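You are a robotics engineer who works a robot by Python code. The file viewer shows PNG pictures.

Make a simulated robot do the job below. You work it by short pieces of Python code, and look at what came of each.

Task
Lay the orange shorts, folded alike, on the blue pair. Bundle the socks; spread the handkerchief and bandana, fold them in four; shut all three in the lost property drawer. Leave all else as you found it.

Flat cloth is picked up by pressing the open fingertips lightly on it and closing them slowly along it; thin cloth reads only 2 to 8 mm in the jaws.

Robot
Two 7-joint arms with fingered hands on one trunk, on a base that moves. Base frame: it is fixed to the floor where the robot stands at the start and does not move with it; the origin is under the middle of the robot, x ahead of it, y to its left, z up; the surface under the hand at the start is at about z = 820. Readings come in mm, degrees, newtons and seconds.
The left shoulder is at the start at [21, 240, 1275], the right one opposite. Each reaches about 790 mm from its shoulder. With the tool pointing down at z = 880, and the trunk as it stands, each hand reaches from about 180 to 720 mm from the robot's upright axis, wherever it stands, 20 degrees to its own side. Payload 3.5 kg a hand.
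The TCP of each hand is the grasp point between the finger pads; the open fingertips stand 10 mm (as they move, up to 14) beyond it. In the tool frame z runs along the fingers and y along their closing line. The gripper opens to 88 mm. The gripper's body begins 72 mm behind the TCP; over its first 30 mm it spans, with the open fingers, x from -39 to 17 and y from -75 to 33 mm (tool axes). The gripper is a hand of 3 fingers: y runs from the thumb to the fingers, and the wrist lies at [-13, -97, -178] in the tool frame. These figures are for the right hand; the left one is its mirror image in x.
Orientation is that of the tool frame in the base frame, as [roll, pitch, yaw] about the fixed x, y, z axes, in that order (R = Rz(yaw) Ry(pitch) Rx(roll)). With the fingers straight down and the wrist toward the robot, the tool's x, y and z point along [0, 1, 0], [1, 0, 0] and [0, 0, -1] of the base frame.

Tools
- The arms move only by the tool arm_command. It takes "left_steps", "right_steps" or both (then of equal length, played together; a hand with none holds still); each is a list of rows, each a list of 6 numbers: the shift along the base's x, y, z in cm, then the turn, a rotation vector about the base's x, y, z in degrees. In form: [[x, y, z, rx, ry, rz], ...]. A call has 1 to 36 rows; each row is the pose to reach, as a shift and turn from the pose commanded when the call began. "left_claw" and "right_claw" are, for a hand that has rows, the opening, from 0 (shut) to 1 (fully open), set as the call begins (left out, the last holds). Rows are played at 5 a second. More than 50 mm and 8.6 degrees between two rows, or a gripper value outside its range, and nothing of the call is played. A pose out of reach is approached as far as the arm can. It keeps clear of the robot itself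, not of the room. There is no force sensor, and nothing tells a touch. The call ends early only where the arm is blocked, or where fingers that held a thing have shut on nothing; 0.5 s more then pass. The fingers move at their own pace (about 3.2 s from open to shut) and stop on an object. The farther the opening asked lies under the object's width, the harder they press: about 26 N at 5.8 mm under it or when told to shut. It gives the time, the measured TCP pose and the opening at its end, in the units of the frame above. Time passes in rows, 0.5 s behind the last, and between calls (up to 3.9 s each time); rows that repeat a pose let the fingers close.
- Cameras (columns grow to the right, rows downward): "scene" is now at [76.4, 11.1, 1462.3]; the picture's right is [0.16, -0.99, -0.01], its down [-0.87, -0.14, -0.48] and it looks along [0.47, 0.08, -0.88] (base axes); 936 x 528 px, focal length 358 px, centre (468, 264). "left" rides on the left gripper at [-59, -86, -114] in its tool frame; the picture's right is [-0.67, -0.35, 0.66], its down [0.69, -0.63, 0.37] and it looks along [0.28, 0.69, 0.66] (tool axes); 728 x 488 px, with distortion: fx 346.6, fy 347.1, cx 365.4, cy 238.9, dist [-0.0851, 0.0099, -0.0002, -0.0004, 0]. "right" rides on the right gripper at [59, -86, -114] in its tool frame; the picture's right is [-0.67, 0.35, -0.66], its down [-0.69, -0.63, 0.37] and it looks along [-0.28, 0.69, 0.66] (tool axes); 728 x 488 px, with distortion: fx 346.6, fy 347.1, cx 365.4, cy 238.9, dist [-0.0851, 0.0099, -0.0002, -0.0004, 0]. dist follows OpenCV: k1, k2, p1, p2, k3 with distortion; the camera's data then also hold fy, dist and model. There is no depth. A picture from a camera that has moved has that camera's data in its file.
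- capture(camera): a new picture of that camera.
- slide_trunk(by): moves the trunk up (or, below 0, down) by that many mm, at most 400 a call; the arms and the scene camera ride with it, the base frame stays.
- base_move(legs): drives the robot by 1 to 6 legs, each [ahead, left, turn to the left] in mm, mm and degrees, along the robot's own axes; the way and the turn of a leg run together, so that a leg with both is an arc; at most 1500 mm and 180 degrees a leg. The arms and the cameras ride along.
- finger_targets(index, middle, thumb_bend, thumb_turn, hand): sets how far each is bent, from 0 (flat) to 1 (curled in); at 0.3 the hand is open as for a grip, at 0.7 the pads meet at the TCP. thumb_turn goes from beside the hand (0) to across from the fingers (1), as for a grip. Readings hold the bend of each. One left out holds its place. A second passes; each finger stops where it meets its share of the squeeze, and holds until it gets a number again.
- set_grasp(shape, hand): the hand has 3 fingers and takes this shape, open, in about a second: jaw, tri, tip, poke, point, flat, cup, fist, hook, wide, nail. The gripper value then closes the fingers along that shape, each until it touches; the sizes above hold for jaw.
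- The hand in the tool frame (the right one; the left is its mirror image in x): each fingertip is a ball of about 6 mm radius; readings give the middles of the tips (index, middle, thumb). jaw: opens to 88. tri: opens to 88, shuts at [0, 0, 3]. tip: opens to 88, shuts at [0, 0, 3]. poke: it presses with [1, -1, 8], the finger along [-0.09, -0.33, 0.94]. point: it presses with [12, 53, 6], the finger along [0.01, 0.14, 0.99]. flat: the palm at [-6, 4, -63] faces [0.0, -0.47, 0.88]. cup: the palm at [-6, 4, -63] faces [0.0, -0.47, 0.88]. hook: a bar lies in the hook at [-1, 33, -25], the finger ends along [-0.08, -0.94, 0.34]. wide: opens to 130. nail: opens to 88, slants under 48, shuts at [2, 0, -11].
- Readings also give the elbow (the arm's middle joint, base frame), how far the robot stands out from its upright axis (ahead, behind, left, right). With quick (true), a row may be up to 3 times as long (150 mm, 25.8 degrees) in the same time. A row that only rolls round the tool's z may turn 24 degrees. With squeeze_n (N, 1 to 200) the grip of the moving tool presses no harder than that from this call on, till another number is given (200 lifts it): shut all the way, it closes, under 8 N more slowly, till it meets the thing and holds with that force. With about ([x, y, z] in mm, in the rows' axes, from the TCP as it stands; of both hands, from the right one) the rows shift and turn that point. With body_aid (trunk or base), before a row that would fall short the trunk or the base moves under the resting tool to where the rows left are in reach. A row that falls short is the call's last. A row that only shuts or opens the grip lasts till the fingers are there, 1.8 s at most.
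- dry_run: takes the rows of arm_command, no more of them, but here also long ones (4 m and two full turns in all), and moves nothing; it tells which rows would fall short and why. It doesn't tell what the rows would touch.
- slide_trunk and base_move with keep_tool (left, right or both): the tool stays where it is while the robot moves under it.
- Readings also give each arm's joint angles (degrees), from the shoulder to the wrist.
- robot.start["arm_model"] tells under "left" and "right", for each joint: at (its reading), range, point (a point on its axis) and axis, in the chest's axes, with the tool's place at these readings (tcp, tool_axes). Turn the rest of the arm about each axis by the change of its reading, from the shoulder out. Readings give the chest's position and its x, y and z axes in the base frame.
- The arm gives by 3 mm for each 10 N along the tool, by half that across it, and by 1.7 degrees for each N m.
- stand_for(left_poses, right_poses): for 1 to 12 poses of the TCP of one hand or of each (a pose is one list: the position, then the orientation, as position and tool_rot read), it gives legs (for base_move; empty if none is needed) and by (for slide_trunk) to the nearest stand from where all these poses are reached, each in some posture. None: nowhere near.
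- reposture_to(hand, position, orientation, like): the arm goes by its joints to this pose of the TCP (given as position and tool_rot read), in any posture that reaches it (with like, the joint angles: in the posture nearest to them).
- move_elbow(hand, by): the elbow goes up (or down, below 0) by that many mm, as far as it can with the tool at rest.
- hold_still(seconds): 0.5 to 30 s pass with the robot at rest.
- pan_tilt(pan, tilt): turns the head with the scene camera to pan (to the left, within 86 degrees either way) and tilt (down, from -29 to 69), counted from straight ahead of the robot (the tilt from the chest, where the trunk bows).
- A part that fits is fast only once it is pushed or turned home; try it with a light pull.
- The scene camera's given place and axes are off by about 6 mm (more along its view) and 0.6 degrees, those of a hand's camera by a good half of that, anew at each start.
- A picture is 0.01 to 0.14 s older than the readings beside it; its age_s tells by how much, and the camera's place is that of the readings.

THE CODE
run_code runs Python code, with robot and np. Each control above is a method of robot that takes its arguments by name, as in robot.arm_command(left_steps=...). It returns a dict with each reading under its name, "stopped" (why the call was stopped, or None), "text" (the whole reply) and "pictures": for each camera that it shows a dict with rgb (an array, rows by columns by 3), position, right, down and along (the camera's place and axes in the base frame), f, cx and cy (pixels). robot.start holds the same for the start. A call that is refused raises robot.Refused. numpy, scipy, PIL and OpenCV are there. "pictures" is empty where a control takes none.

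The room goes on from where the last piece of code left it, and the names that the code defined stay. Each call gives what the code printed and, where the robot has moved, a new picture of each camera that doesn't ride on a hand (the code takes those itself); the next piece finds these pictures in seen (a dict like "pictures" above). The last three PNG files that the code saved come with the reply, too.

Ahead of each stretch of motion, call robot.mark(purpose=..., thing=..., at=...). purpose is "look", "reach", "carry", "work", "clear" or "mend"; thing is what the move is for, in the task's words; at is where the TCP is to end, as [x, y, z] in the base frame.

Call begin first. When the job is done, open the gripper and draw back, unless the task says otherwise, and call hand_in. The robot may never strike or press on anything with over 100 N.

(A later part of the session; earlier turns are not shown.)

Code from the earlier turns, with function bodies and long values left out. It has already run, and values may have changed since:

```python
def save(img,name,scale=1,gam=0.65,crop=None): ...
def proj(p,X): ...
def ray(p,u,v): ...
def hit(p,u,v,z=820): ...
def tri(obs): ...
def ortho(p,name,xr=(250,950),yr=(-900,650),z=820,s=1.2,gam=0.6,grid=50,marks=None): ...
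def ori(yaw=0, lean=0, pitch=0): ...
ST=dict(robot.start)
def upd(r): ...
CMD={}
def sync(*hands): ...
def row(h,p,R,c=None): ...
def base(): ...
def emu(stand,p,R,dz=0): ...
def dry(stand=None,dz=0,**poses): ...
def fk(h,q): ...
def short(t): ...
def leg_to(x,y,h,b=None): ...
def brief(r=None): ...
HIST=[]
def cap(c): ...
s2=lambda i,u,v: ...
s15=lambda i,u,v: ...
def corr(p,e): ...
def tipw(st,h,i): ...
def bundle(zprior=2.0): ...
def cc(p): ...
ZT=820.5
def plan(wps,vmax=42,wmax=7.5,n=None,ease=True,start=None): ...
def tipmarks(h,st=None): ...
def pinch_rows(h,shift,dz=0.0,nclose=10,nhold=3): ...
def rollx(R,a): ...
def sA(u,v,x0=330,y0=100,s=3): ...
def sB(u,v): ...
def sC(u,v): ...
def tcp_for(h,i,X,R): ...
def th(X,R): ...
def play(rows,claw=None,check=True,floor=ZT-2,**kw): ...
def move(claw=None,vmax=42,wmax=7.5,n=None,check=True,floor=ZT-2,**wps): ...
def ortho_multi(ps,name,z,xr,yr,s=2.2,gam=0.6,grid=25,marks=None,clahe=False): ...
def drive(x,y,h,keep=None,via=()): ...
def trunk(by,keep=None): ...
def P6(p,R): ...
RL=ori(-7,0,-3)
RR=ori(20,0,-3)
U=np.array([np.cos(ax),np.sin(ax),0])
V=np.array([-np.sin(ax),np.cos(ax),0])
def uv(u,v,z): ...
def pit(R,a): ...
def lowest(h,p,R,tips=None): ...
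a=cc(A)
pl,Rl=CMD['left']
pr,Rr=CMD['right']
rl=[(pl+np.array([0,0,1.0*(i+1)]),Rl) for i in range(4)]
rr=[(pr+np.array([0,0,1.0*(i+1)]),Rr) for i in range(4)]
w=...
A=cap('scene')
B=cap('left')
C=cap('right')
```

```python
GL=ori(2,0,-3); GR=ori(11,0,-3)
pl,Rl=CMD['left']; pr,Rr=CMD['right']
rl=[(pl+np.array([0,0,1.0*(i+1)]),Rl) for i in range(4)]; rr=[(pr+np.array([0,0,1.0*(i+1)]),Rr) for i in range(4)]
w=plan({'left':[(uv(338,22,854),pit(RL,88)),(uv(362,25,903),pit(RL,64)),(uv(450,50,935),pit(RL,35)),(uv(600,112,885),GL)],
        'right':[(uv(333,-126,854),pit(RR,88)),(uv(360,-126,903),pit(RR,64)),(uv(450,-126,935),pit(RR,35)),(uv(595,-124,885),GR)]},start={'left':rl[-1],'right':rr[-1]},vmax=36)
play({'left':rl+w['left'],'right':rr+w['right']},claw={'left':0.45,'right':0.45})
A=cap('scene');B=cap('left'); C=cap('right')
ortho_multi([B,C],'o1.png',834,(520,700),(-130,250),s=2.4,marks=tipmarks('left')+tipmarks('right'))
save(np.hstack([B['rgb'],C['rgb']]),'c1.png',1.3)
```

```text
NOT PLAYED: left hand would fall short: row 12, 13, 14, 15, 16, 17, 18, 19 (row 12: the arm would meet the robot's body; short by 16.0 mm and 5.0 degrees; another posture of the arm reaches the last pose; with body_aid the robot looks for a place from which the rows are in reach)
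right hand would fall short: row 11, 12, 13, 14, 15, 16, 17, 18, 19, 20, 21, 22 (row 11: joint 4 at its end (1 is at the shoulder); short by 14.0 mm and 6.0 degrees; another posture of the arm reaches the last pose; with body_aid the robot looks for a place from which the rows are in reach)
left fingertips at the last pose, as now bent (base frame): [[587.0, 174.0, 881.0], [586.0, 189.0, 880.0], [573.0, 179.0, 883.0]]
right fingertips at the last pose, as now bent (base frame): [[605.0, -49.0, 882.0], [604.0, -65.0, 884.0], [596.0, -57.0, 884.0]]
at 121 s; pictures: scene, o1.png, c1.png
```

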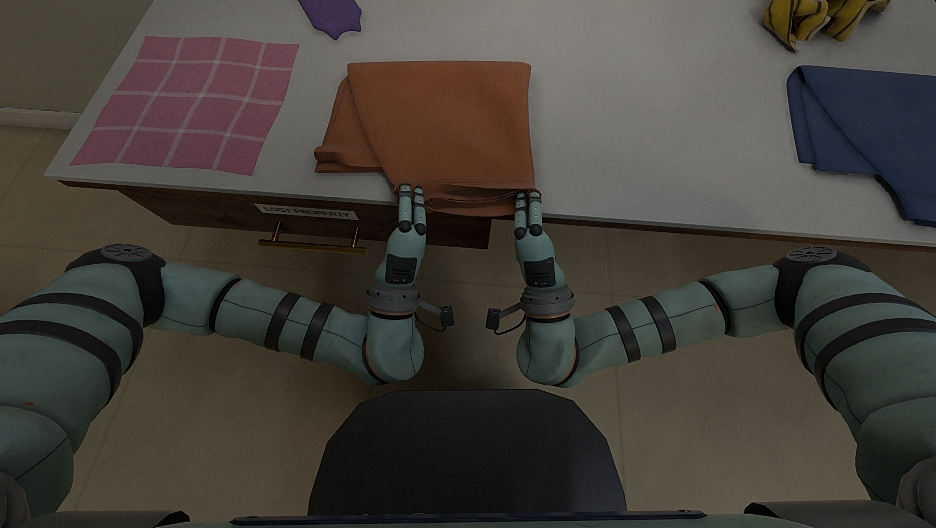

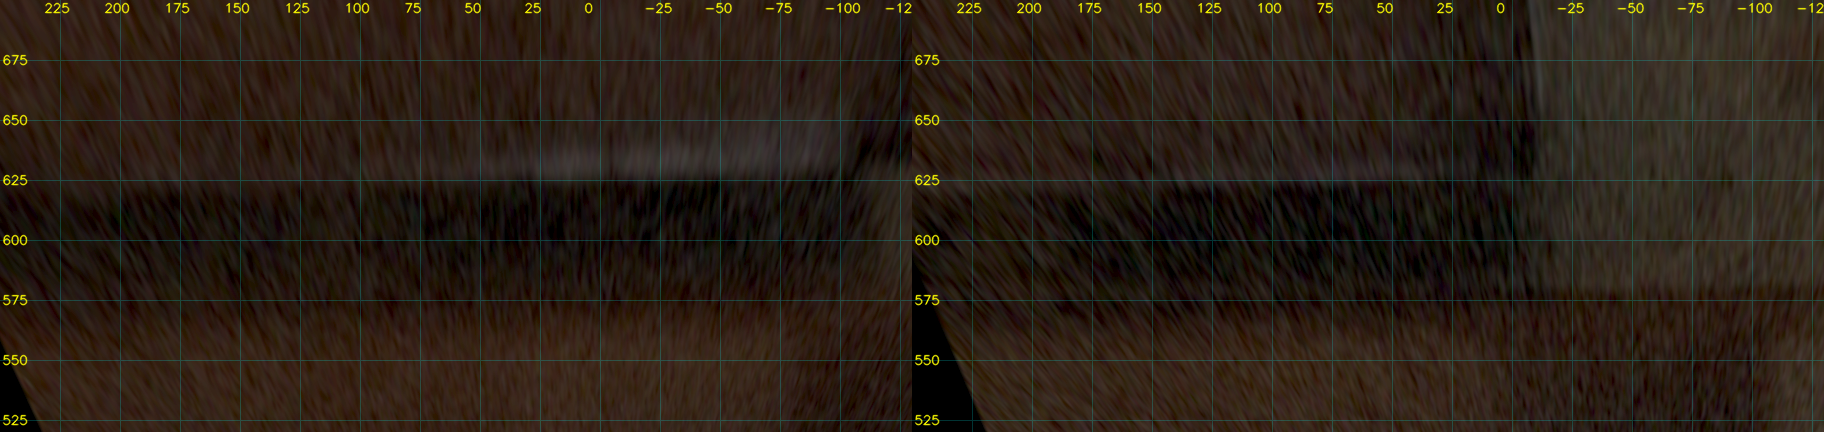

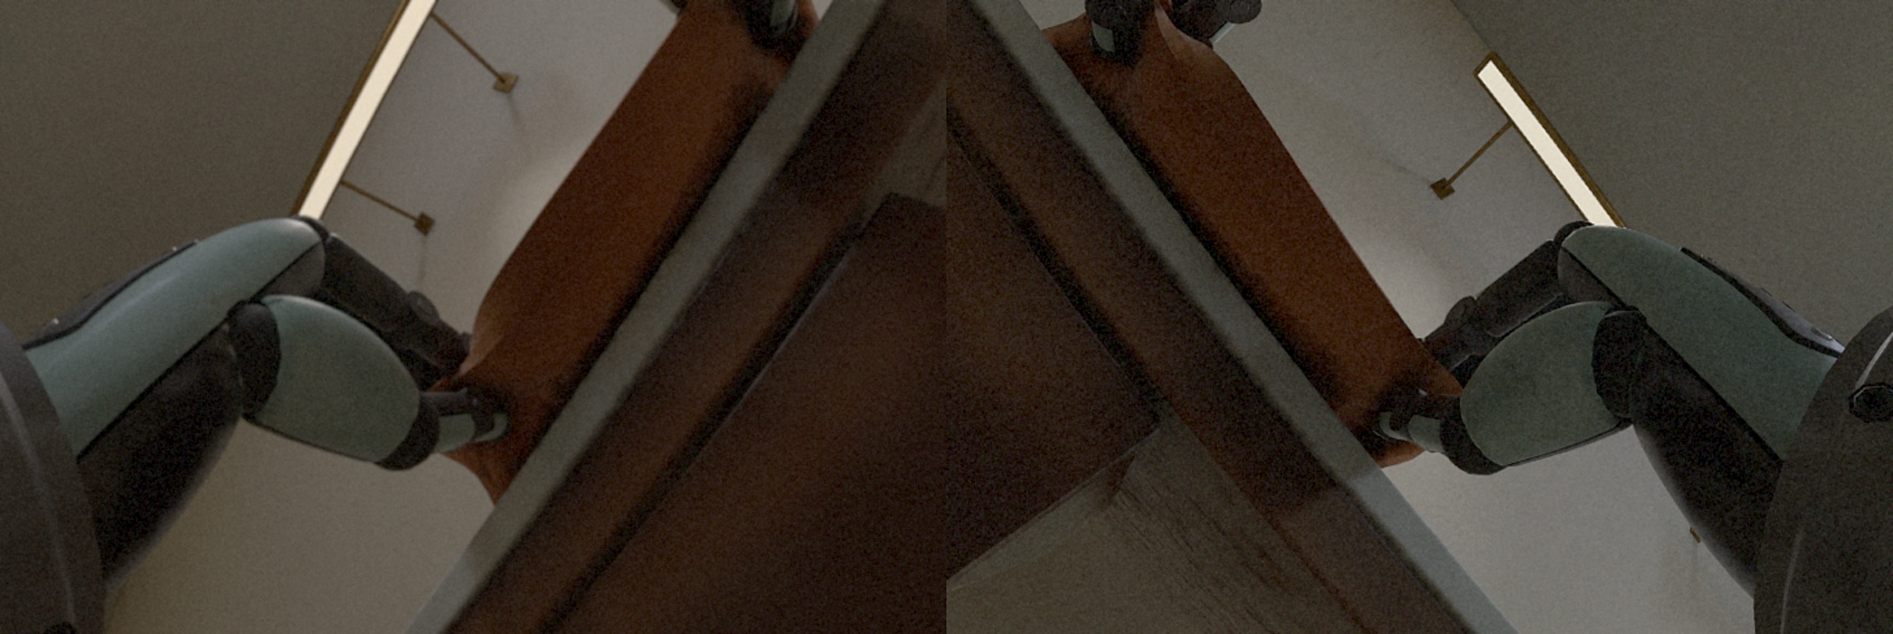

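```python
def test(rows):
    t=robot.dry_run(**{h+'_steps':[[float(x) for x in row(h,p,R)] for p,R in rows[h][:36]] for h in rows})['text']
    return ' | '.join(l.split('; with body')[0][:200] for l in t.split('\n') if 'fingertips' not in l)
w=plan({'left':[(uv(340,22,854),pit(RL,88)),(uv(350,22,897),pit(RL,84)),(uv(440,35,922),pit(RL,66)),(uv(530,75,925),pit(RL,36)),(uv(600,112,885),GL)],
        'right':[(uv(336,-125,854),pit(RR,88)),(uv(348,-125,897),pit(RR,84)),(uv(440,-125,922),pit(RR,66)),(uv(530,-125,925),pit(RR,36)),(uv(595,-124,885),GR)]},start={'left':rl[-1],'right':rr[-1]},vmax=36)
r=play({'left':rl+w['left'],'right':rr+w['right']},claw={'left':0.45,'right':0.45})
if r:
    A=cap('scene');B=cap('left'); C=cap('right')
    ortho_multi([B,C],'o1.png',834,(520,700),(-130,250),s=2.4,marks=tipmarks('left')+tipmarks('right'))
    save(np.hstack([B['rgb'],C['rgb']]),'c1.png',1.3)
```

```text
t 125.5 stopped: None base [-57.4, -52.7, 6.5] chest [-8.3, -48.0, 1067.0] pitch 14.3 travel [-150.0, 305.0]
  left [583.7, 179.4, 885.4] [-176.9, 0.0, 91.9] err [0.2 0.2 0.4] open 39.3 tips [[-4.6, 27.1, 3.3], [8.9, 26.3, 3.7], [-0.2, -27.4, 3.2]] elbow [267.0, 368.0, 1087.0]
  right [605.0, -54.8, 886.0] [-177.0, 0.1, 101.0] err [-0.2  1.   1. ] open 39.3 tips [[5.9, 25.7, 2.5], [-9.2, 26.1, 3.5], [-0.1, -27.6, 3.3]] elbow [372.0, -333.0, 1058.0]
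at 125 s; pictures: scene, o1.png, c1.png
```

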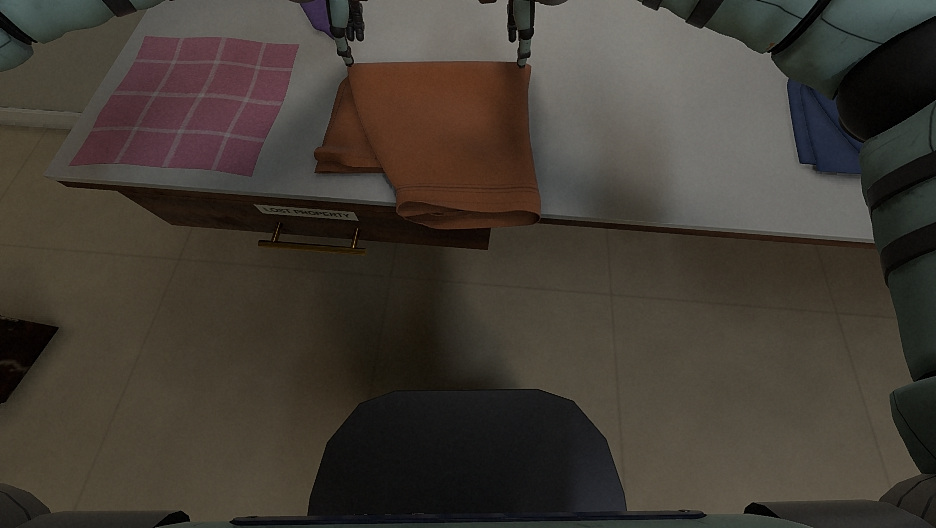

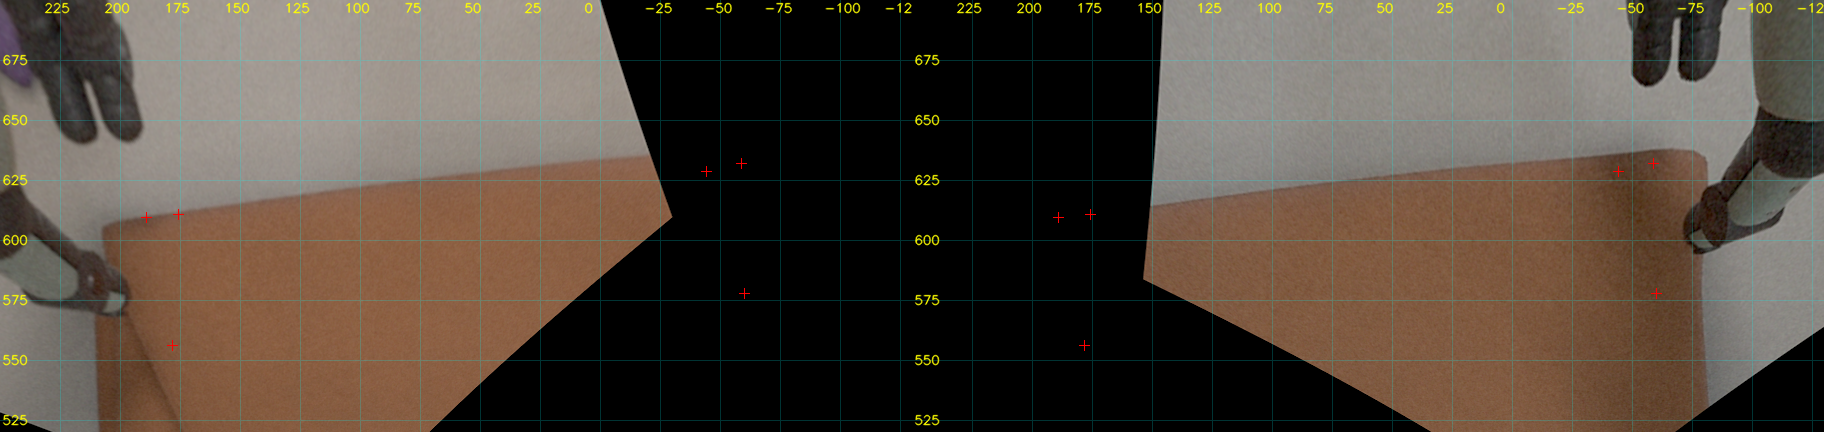

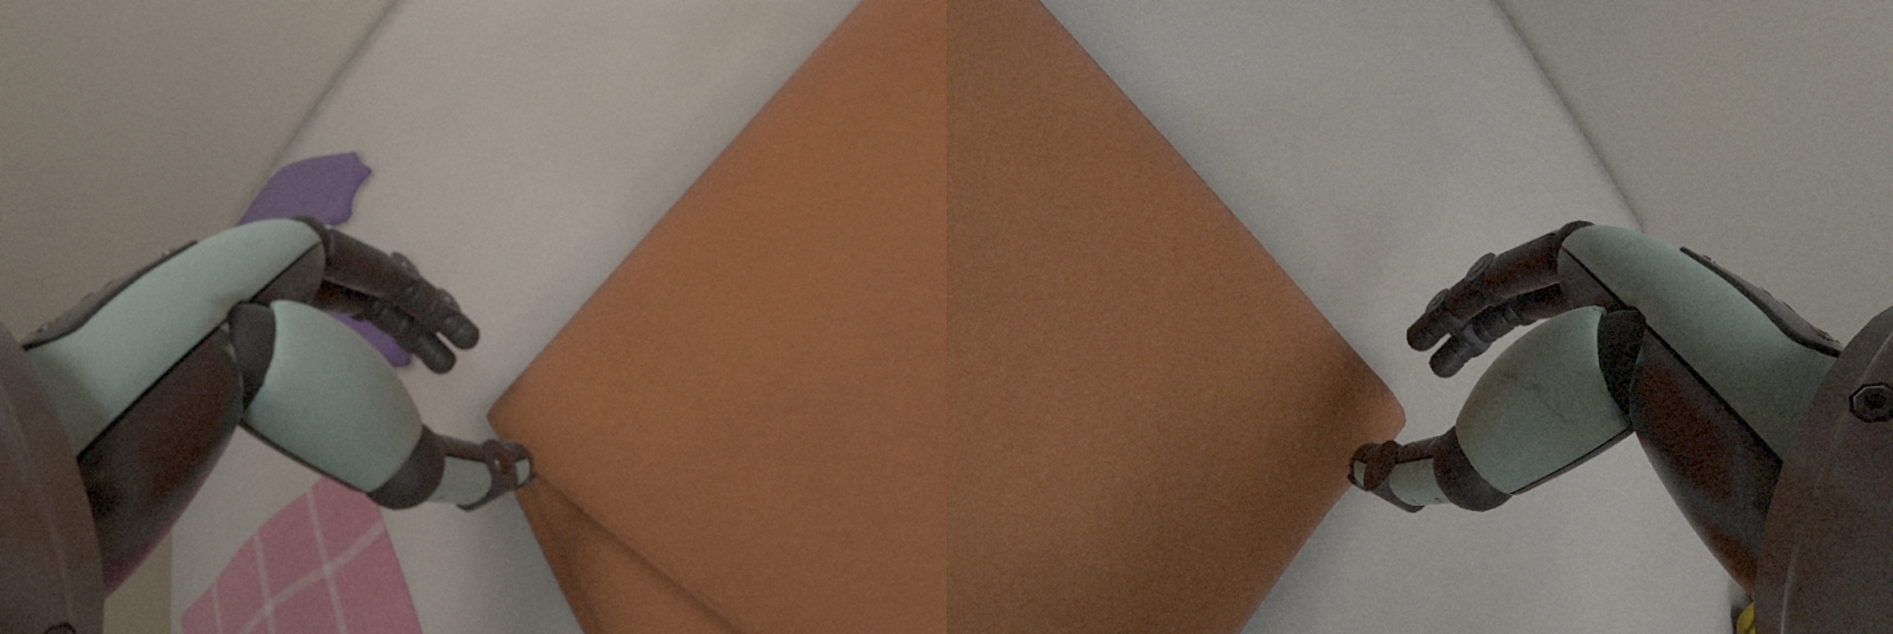

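```python
robot.mark(purpose="reach",thing="orange shorts, far fold",at=[597,178,832])
GL=ori(4,0,-5); GR=ori(9,0,-5)
sync()
move(left=[((595,178,860),GL),((597,178,832.4),GL)],right=[((620,-53,860),GR),((622,-53,832.4),GR)],vmax=20)
play({'left':pinch_rows('left',-14,-0.8,nclose=7,nhold=3),'right':pinch_rows('right',-14,-0.8,nclose=7,nhold=3)},claw={'left':0,'right':0},floor=ZT-3)
B=cap('left'); C=cap('right')
save(np.hstack([B['rgb'],C['rgb']]),'c1.png',1.3)
```

```text
t 126.7 stopped: None base [-57.4, -52.7, 6.5] chest [-9.2, -48.1, 1066.1] pitch 14.3 travel [-150.0, 305.0]
  left [596.4, 178.3, 834.4] [-175.4, 0.2, 94.1] err [-0.6  0.3  2. ] open 39.5 tips [[-4.6, 27.1, 3.3], [8.9, 26.3, 3.7], [-0.2, -25.6, 0.9]] elbow [279.0, 351.0, 1064.0]
  right [621.5, -53.2, 834.1] [-175.1, 0.0, 99.1] err [-0.5 -0.2  1.7] open 39.2 tips [[5.9, 25.7, 2.5], [-9.2, 26.1, 3.5], [-0.3, -26.4, 2.3]] elbow [373.0, -314.0, 1030.0]
t 130.0 stopped: None base [-57.5, -52.7, 6.5] chest [-10.1, -48.5, 1066.0] pitch 14.2 travel [-150.0, 305.0]
  left [582.9, 176.7, 835.9] [-175.4, 0.2, 94.1] err [-0.1 -0.3  4.3] open 0.0 tips [[-5.6, 2.4, 4.4], [9.5, 1.0, 3.5], [-0.8, -13.9, 2.3]] elbow [274.0, 360.0, 1066.0]
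  right [608.0, -54.9, 834.4] [-175.2, -0.2, 99.2] err [-0.2  0.3  2.8] open 7.6 tips [[4.3, 4.4, 2.6], [-8.1, 5.0, 2.8], [0.9, -11.1, 0.9]] elbow [372.0, -323.0, 1030.0]
at 131 s; pictures: scene, c1.png
```

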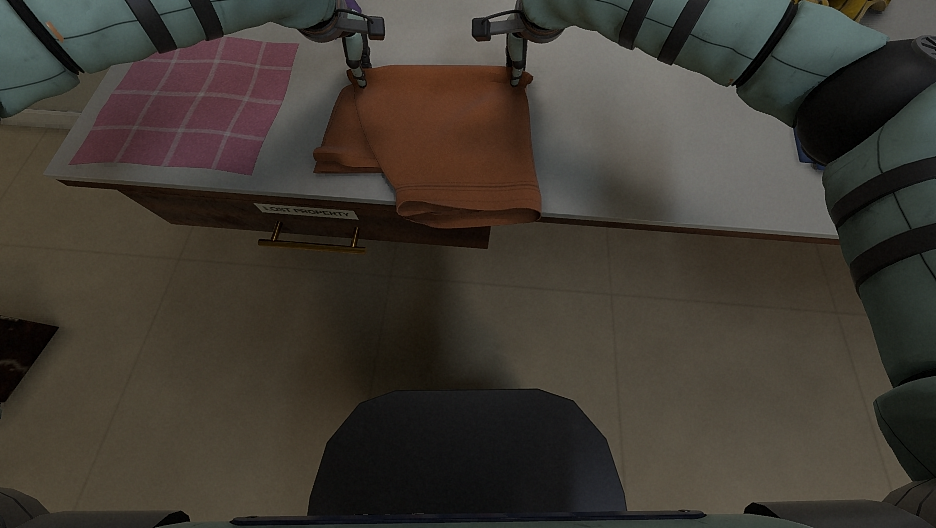

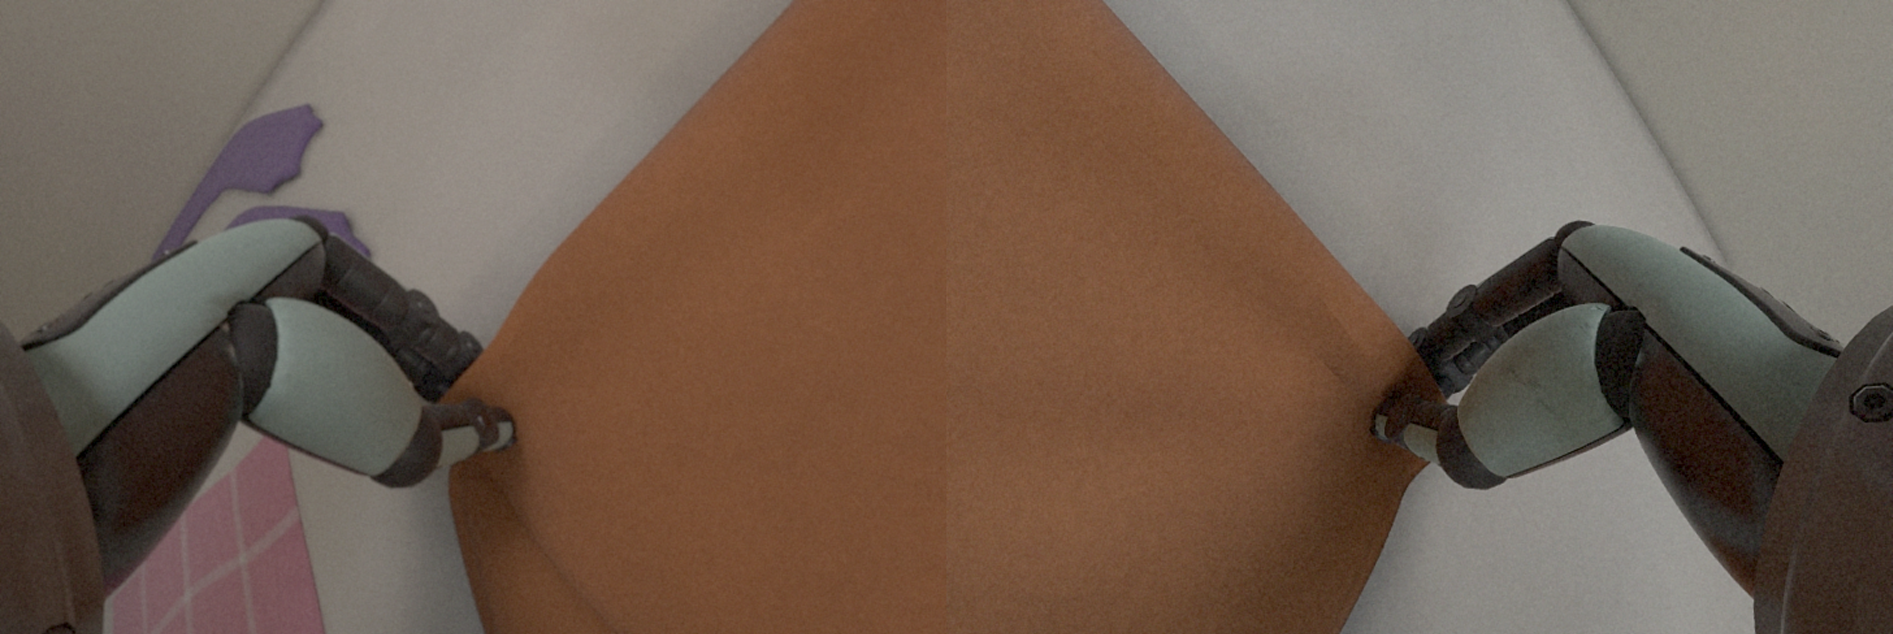

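```python
robot.mark(purpose="carry",thing="orange shorts onto the blue pair",at=[655,-760,848])
move(left=[(uv(570,110,880),GL),(uv(455,110,975),GL)],right=[(uv(569,-123,880),GR),(uv(454,-123,975),GR)],vmax=30)
r=trunk(200)
A=cap('scene');B=cap('left'); C=cap('right')
save(A['rgb'],'s.png',2)
save(np.hstack([B['rgb'],C['rgb']]),'c1.png',1.3)
```

```text
t 133.9 stopped: None base [-57.4, -52.7, 6.5] chest [-8.5, -47.9, 1066.0] pitch 14.3 travel [-150.0, 305.0]
  left [439.6, 161.7, 974.8] [-175.4, 0.2, 94.2] err [-0.   0.9 -0.2] open 0.0 tips [[-5.0, 1.3, 2.8], [8.6, 1.2, 4.3], [-0.2, -13.8, 3.1]] elbow [205.0, 416.0, 1162.0]
  right [464.7, -71.1, 974.4] [-175.3, 0.0, 99.1] err [-0.3 -0.3 -0.6] open 0.0 tips [[4.7, 2.9, 3.8], [-8.7, 3.4, 4.1], [2.6, -10.7, 2.5]] elbow [352.0, -382.0, 1139.0]
t 137.2 stopped: None base [-57.4, -52.7, 6.5] chest [-72.2, -55.2, 1275.0] pitch 2.0 travel [-350.0, 105.0]
  left [441.0, 161.6, 1173.1] [-175.4, 0.1, 94.3] err [0. 0. 0.] open 0.0 tips [[-5.3, 0.8, 2.9], [8.6, 1.2, 4.3], [-0.2, -13.8, 3.1]] elbow [169.0, 388.0, 1361.0]
  right [466.6, -70.5, 1173.1] [-174.9, 0.1, 99.3] err [0. 0. 0.] open 0.0 tips [[4.7, 2.9, 3.8], [-8.7, 3.4, 4.1], [2.6, -10.7, 2.5]] elbow [291.0, -369.0, 1368.0]
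at 139 s; pictures: scene, s.png, c1.png
```

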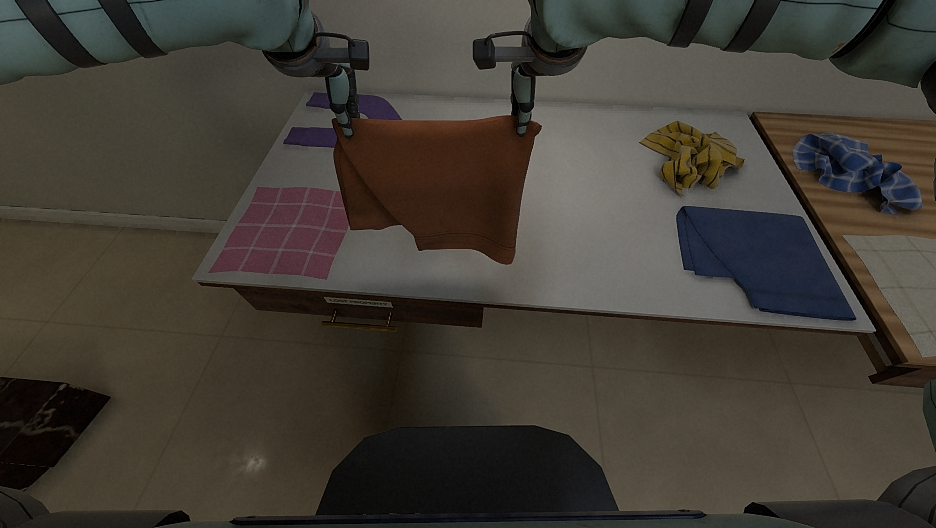

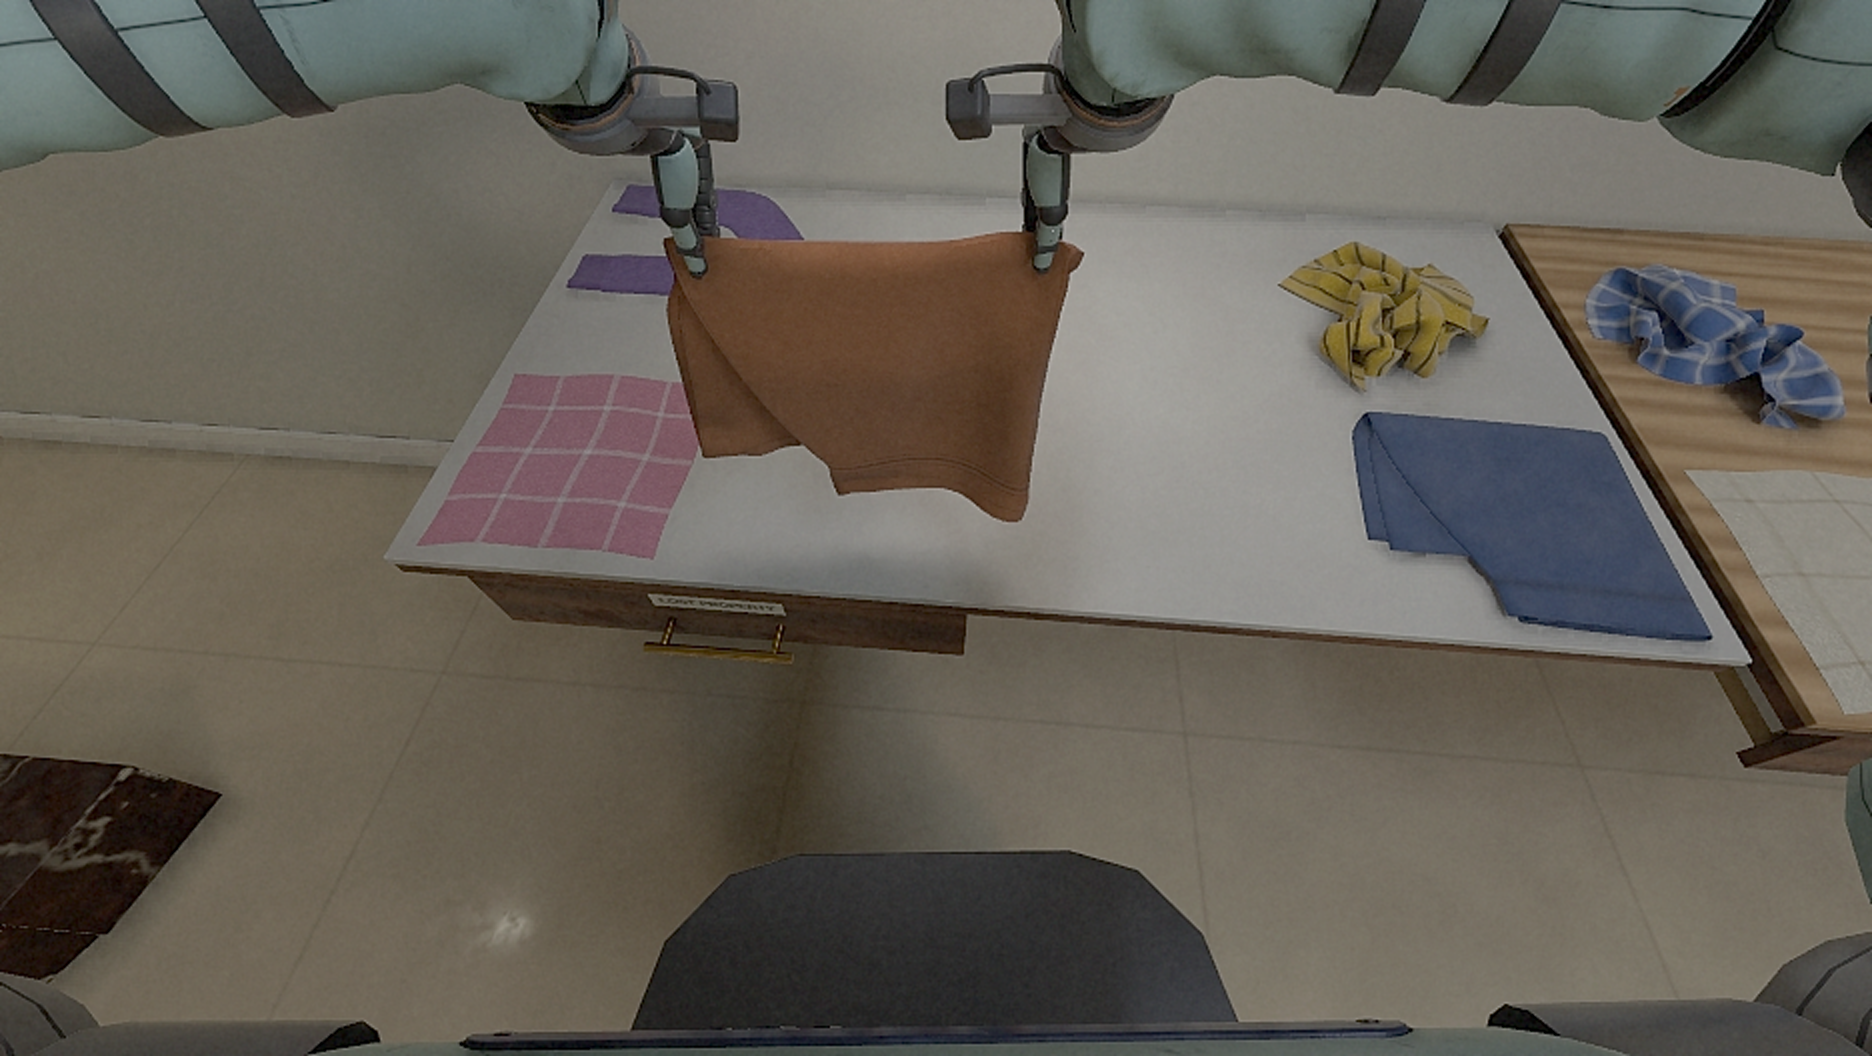

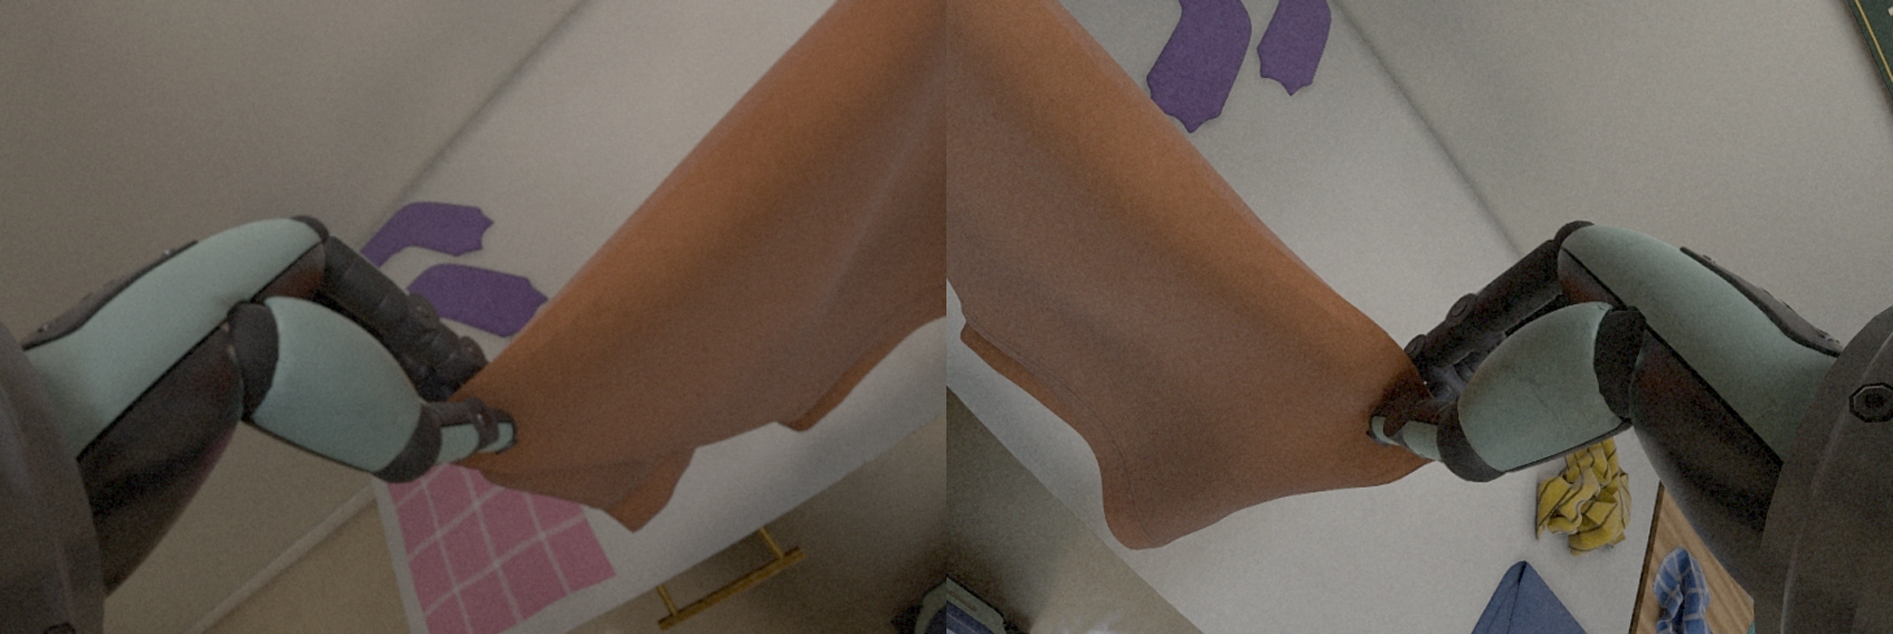

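```python
r=drive(45,-668,-1)
A=cap('scene');B=cap('left'); C=cap('right')
save(A['rgb'],'s.png',2)
save(np.hstack([B['rgb'],C['rgb']]),'c1.png',1.3)
```

```text
t 144.6 stopped: None base [53.8, -682.8, -0.2] chest [36.1, -682.6, 1274.9] pitch 1.9 travel [-350.0, 105.0]
  left [571.2, -529.4, 1174.7] [-175.4, 0.1, 87.4] err [0. 0. 0.] open 0.0 tips [[-6.2, 2.1, 2.4], [8.6, 1.2, 4.3], [-0.8, -14.1, 2.9]] elbow [329.0, -271.0, 1362.0]
  right [568.6, -762.9, 1174.7] [-175.0, -0.2, 91.9] err [0. 0. 0.] open 0.0 tips [[4.7, 2.9, 3.8], [-8.7, 3.4, 4.1], [0.6, -11.8, 3.6]] elbow [359.0, -1037.0, 1369.0]
at 146 s; pictures: scene, s.png, c1.png
```

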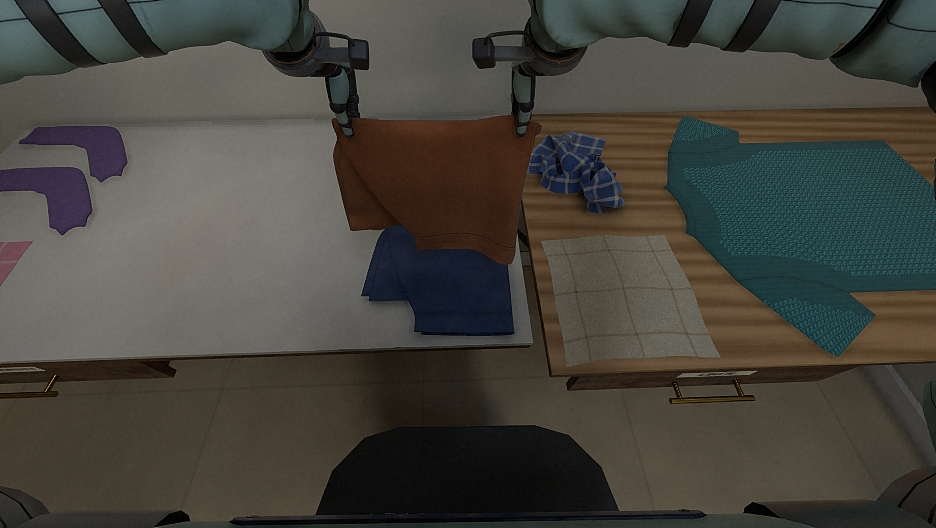

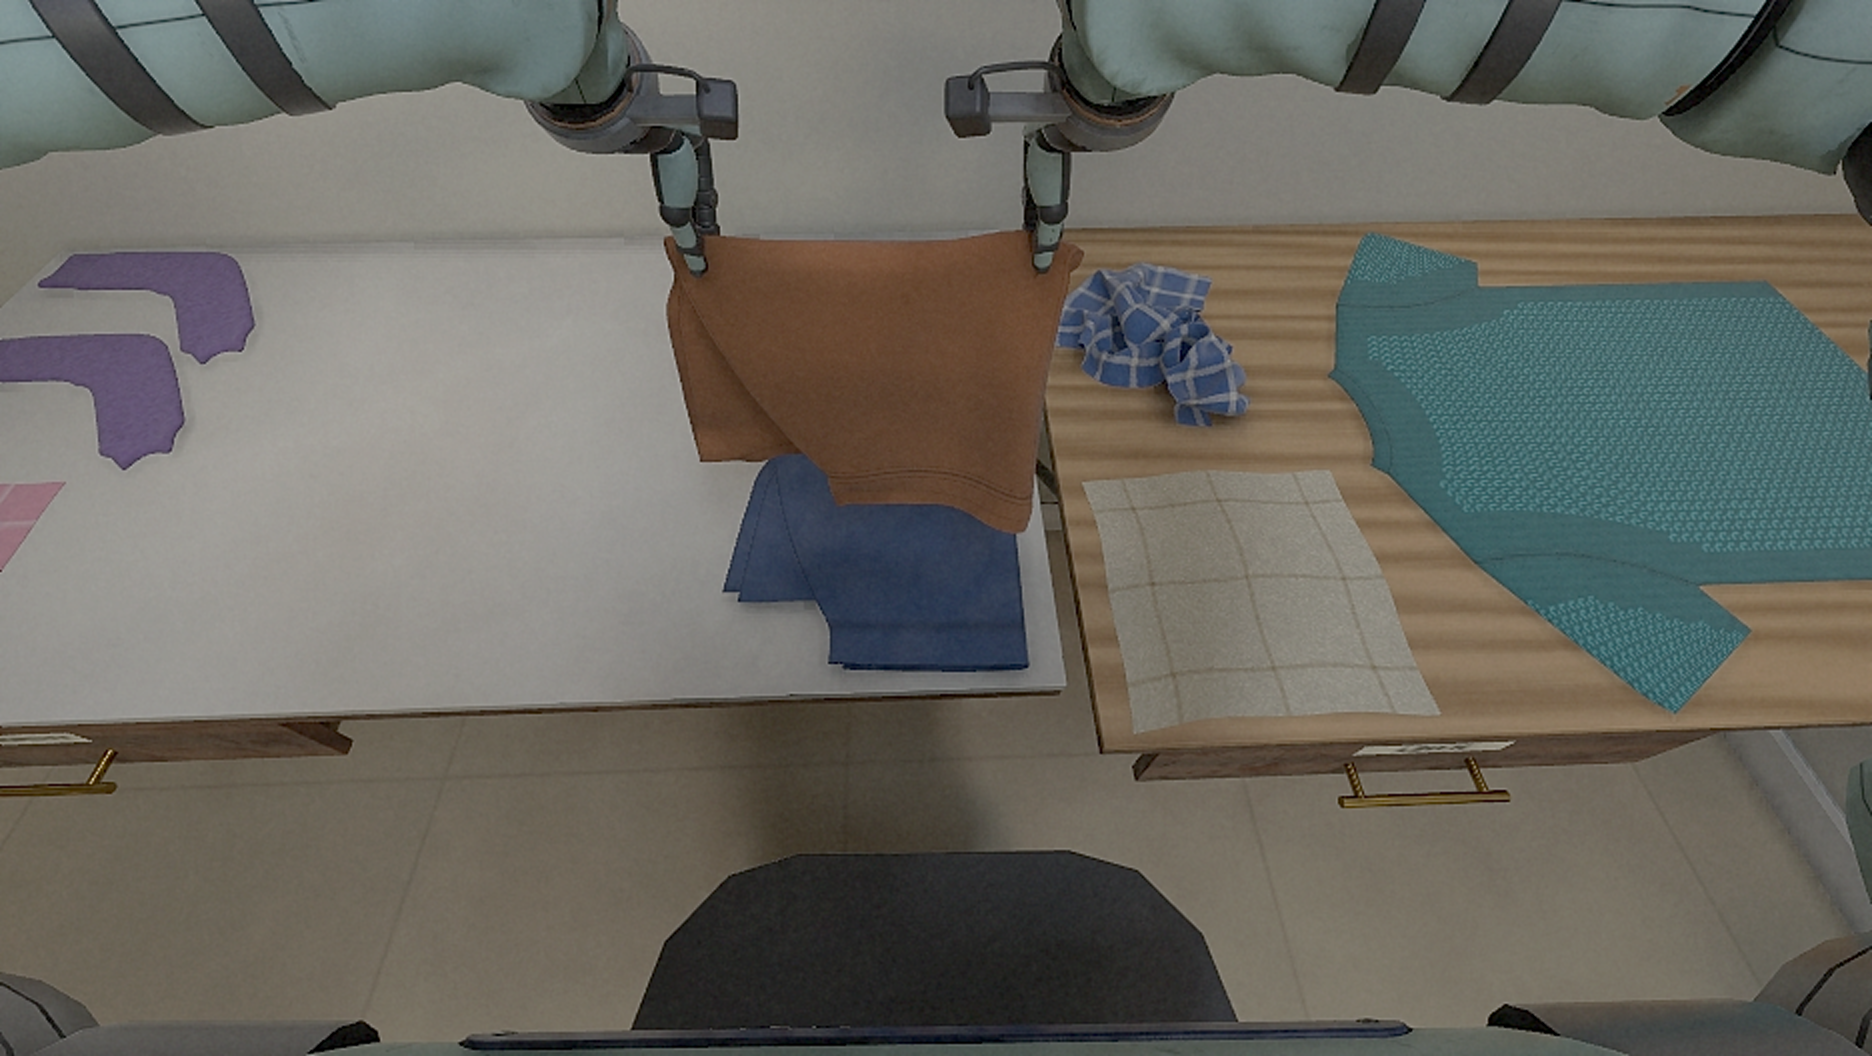

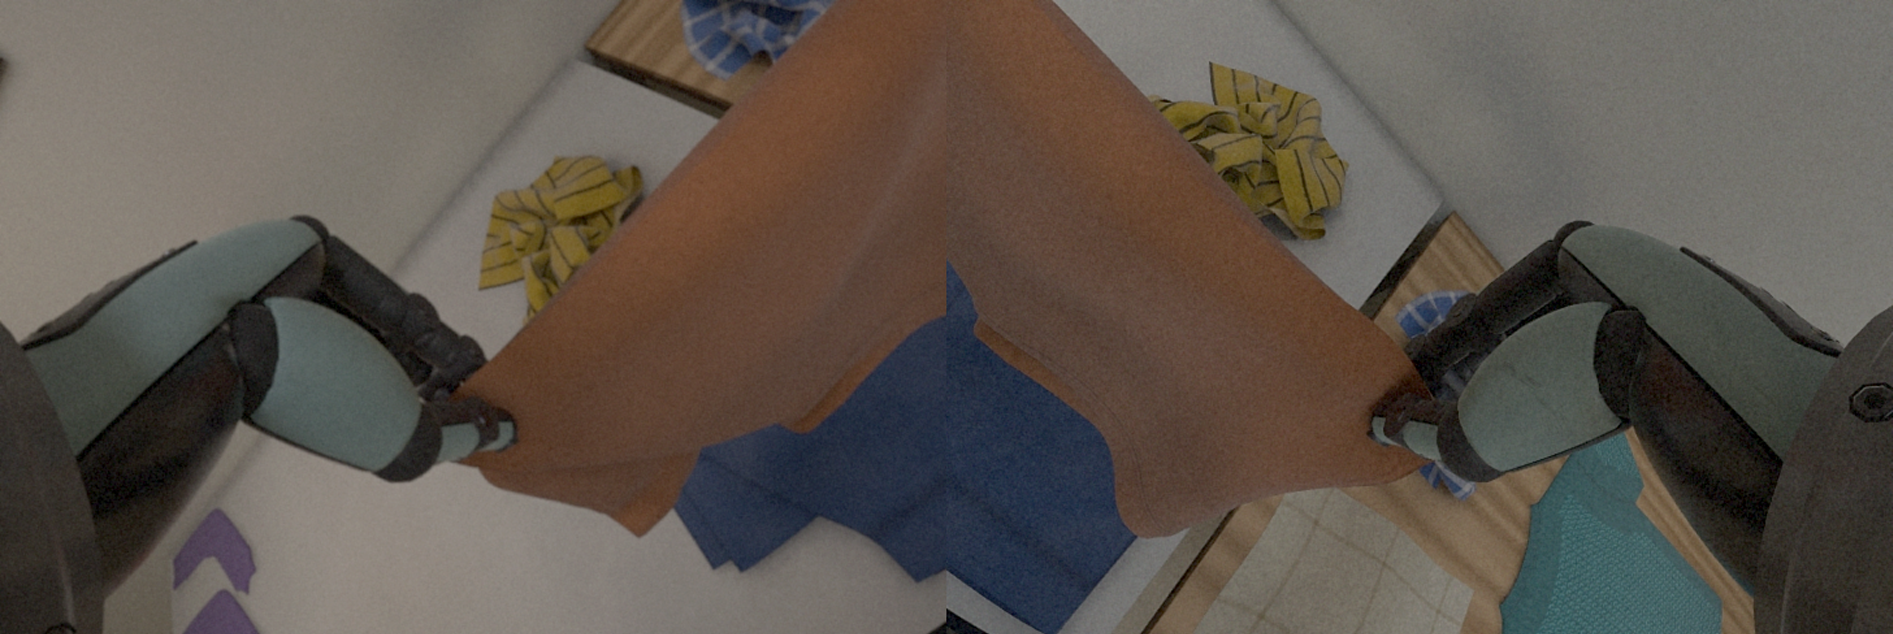

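```python
def s2A(u,v): return (cc(A),(u+.5)/2-.5,(v+.5)/2-.5)
print('waist L',tri([s2A(839,504),sB(780,424),sC(980,320)]))
print('waist R',tri([s2A(1020,531),sC(1140,536)]))
print('hem',tri([s2A(700,461),sB(640,536)]))
for n,(u,v,z) in dict(nr=(1028,667,828),nl=(829,662,824),h1=(723,591,821),h2=(738,601,823)).items(): print(n,hit(*s2A(u,v),z).round())
print(tri([s2A(723,591),sB(714,569)]),tri([s2A(829,662),sB(919,582)]),tri([s2A(1028,667),sC(1056,633)]))
```

```text
waist L (array([ 540.49031688, -594.64108273,  921.29518353]), [array([-1.4, -0.5]), array([4. , 3.3]), array([ 6. , -0.6])])
waist R (array([ 498.65265607, -763.8266413 ,  931.49069673]), [array([-0.9,  0.1]), array([1.6, 1.1])])
hem (array([ 534.1515446 , -486.77380091,  993.22528862]), [array([0.4, 0. ]), array([-0.7,  0.6])])
nr [ 411. -776.  828.]
nl [ 421. -584.  824.]
h1 [ 503. -468.  821.]
h2 [ 490. -486.  823.]
(array([ 501.04838501, -469.89572729,  824.42023522]), [array([ 0.1, -0. ]), array([-0.2,  0.2])]) (array([ 417.74962566, -585.7058315 ,  831.31393811]), [array([ 0.3, -0.1]), array([-0.3,  0.4])]) (array([ 414.440196  , -777.66612749,  819.8479984 ]), [array([ 0.2, -0. ]), array([-0.3, -0.2])])
at 146 s; pictures: none, as the robot has not moved
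```

```python
QL=ori(-3.5,0,-5); QR=ori(1.5,0,-5)
def two(x,z,pch=0): return ((x+2,-522,z),ori(-3.5,0,-5+pch)),((x-2,-755,z),ori(1.5,0,-5+pch))
wp=[two(478,1128),two(464,1088),two(527,1010),two(585,947)]
move(left=[w[0] for w in wp],right=[w[1] for w in wp],vmax=26)
A=cap('scene');B=cap('left'); C=cap('right')
save(A['rgb'],'s.png',4,crop=(300,130,620,380))
save(np.hstack([B['rgb'],C['rgb']]),'c1.png',1.3)
```

```text
t 150.3 stopped: None base [53.8, -682.8, -0.2] chest [36.0, -681.7, 1274.9] pitch 1.9 travel [-350.0, 105.0]
  left [586.8, -521.1, 946.8] [-175.2, 0.1, 86.3] err [-0.2  0.9 -0.2] open 0.0 tips [[-6.2, 2.1, 2.4], [8.6, 1.2, 4.3], [-0.8, -14.1, 2.9]] elbow [343.0, -285.0, 1232.0]
  right [582.2, -754.6, 947.1] [-175.1, 0.0, 91.5] err [-0.8  0.4  0.1] open 0.0 tips [[4.7, 2.9, 3.8], [-8.7, 3.4, 4.1], [0.6, -11.8, 3.6]] elbow [374.0, -1009.0, 1236.0]
at 150 s; pictures: scene, s.png, c1.png
```

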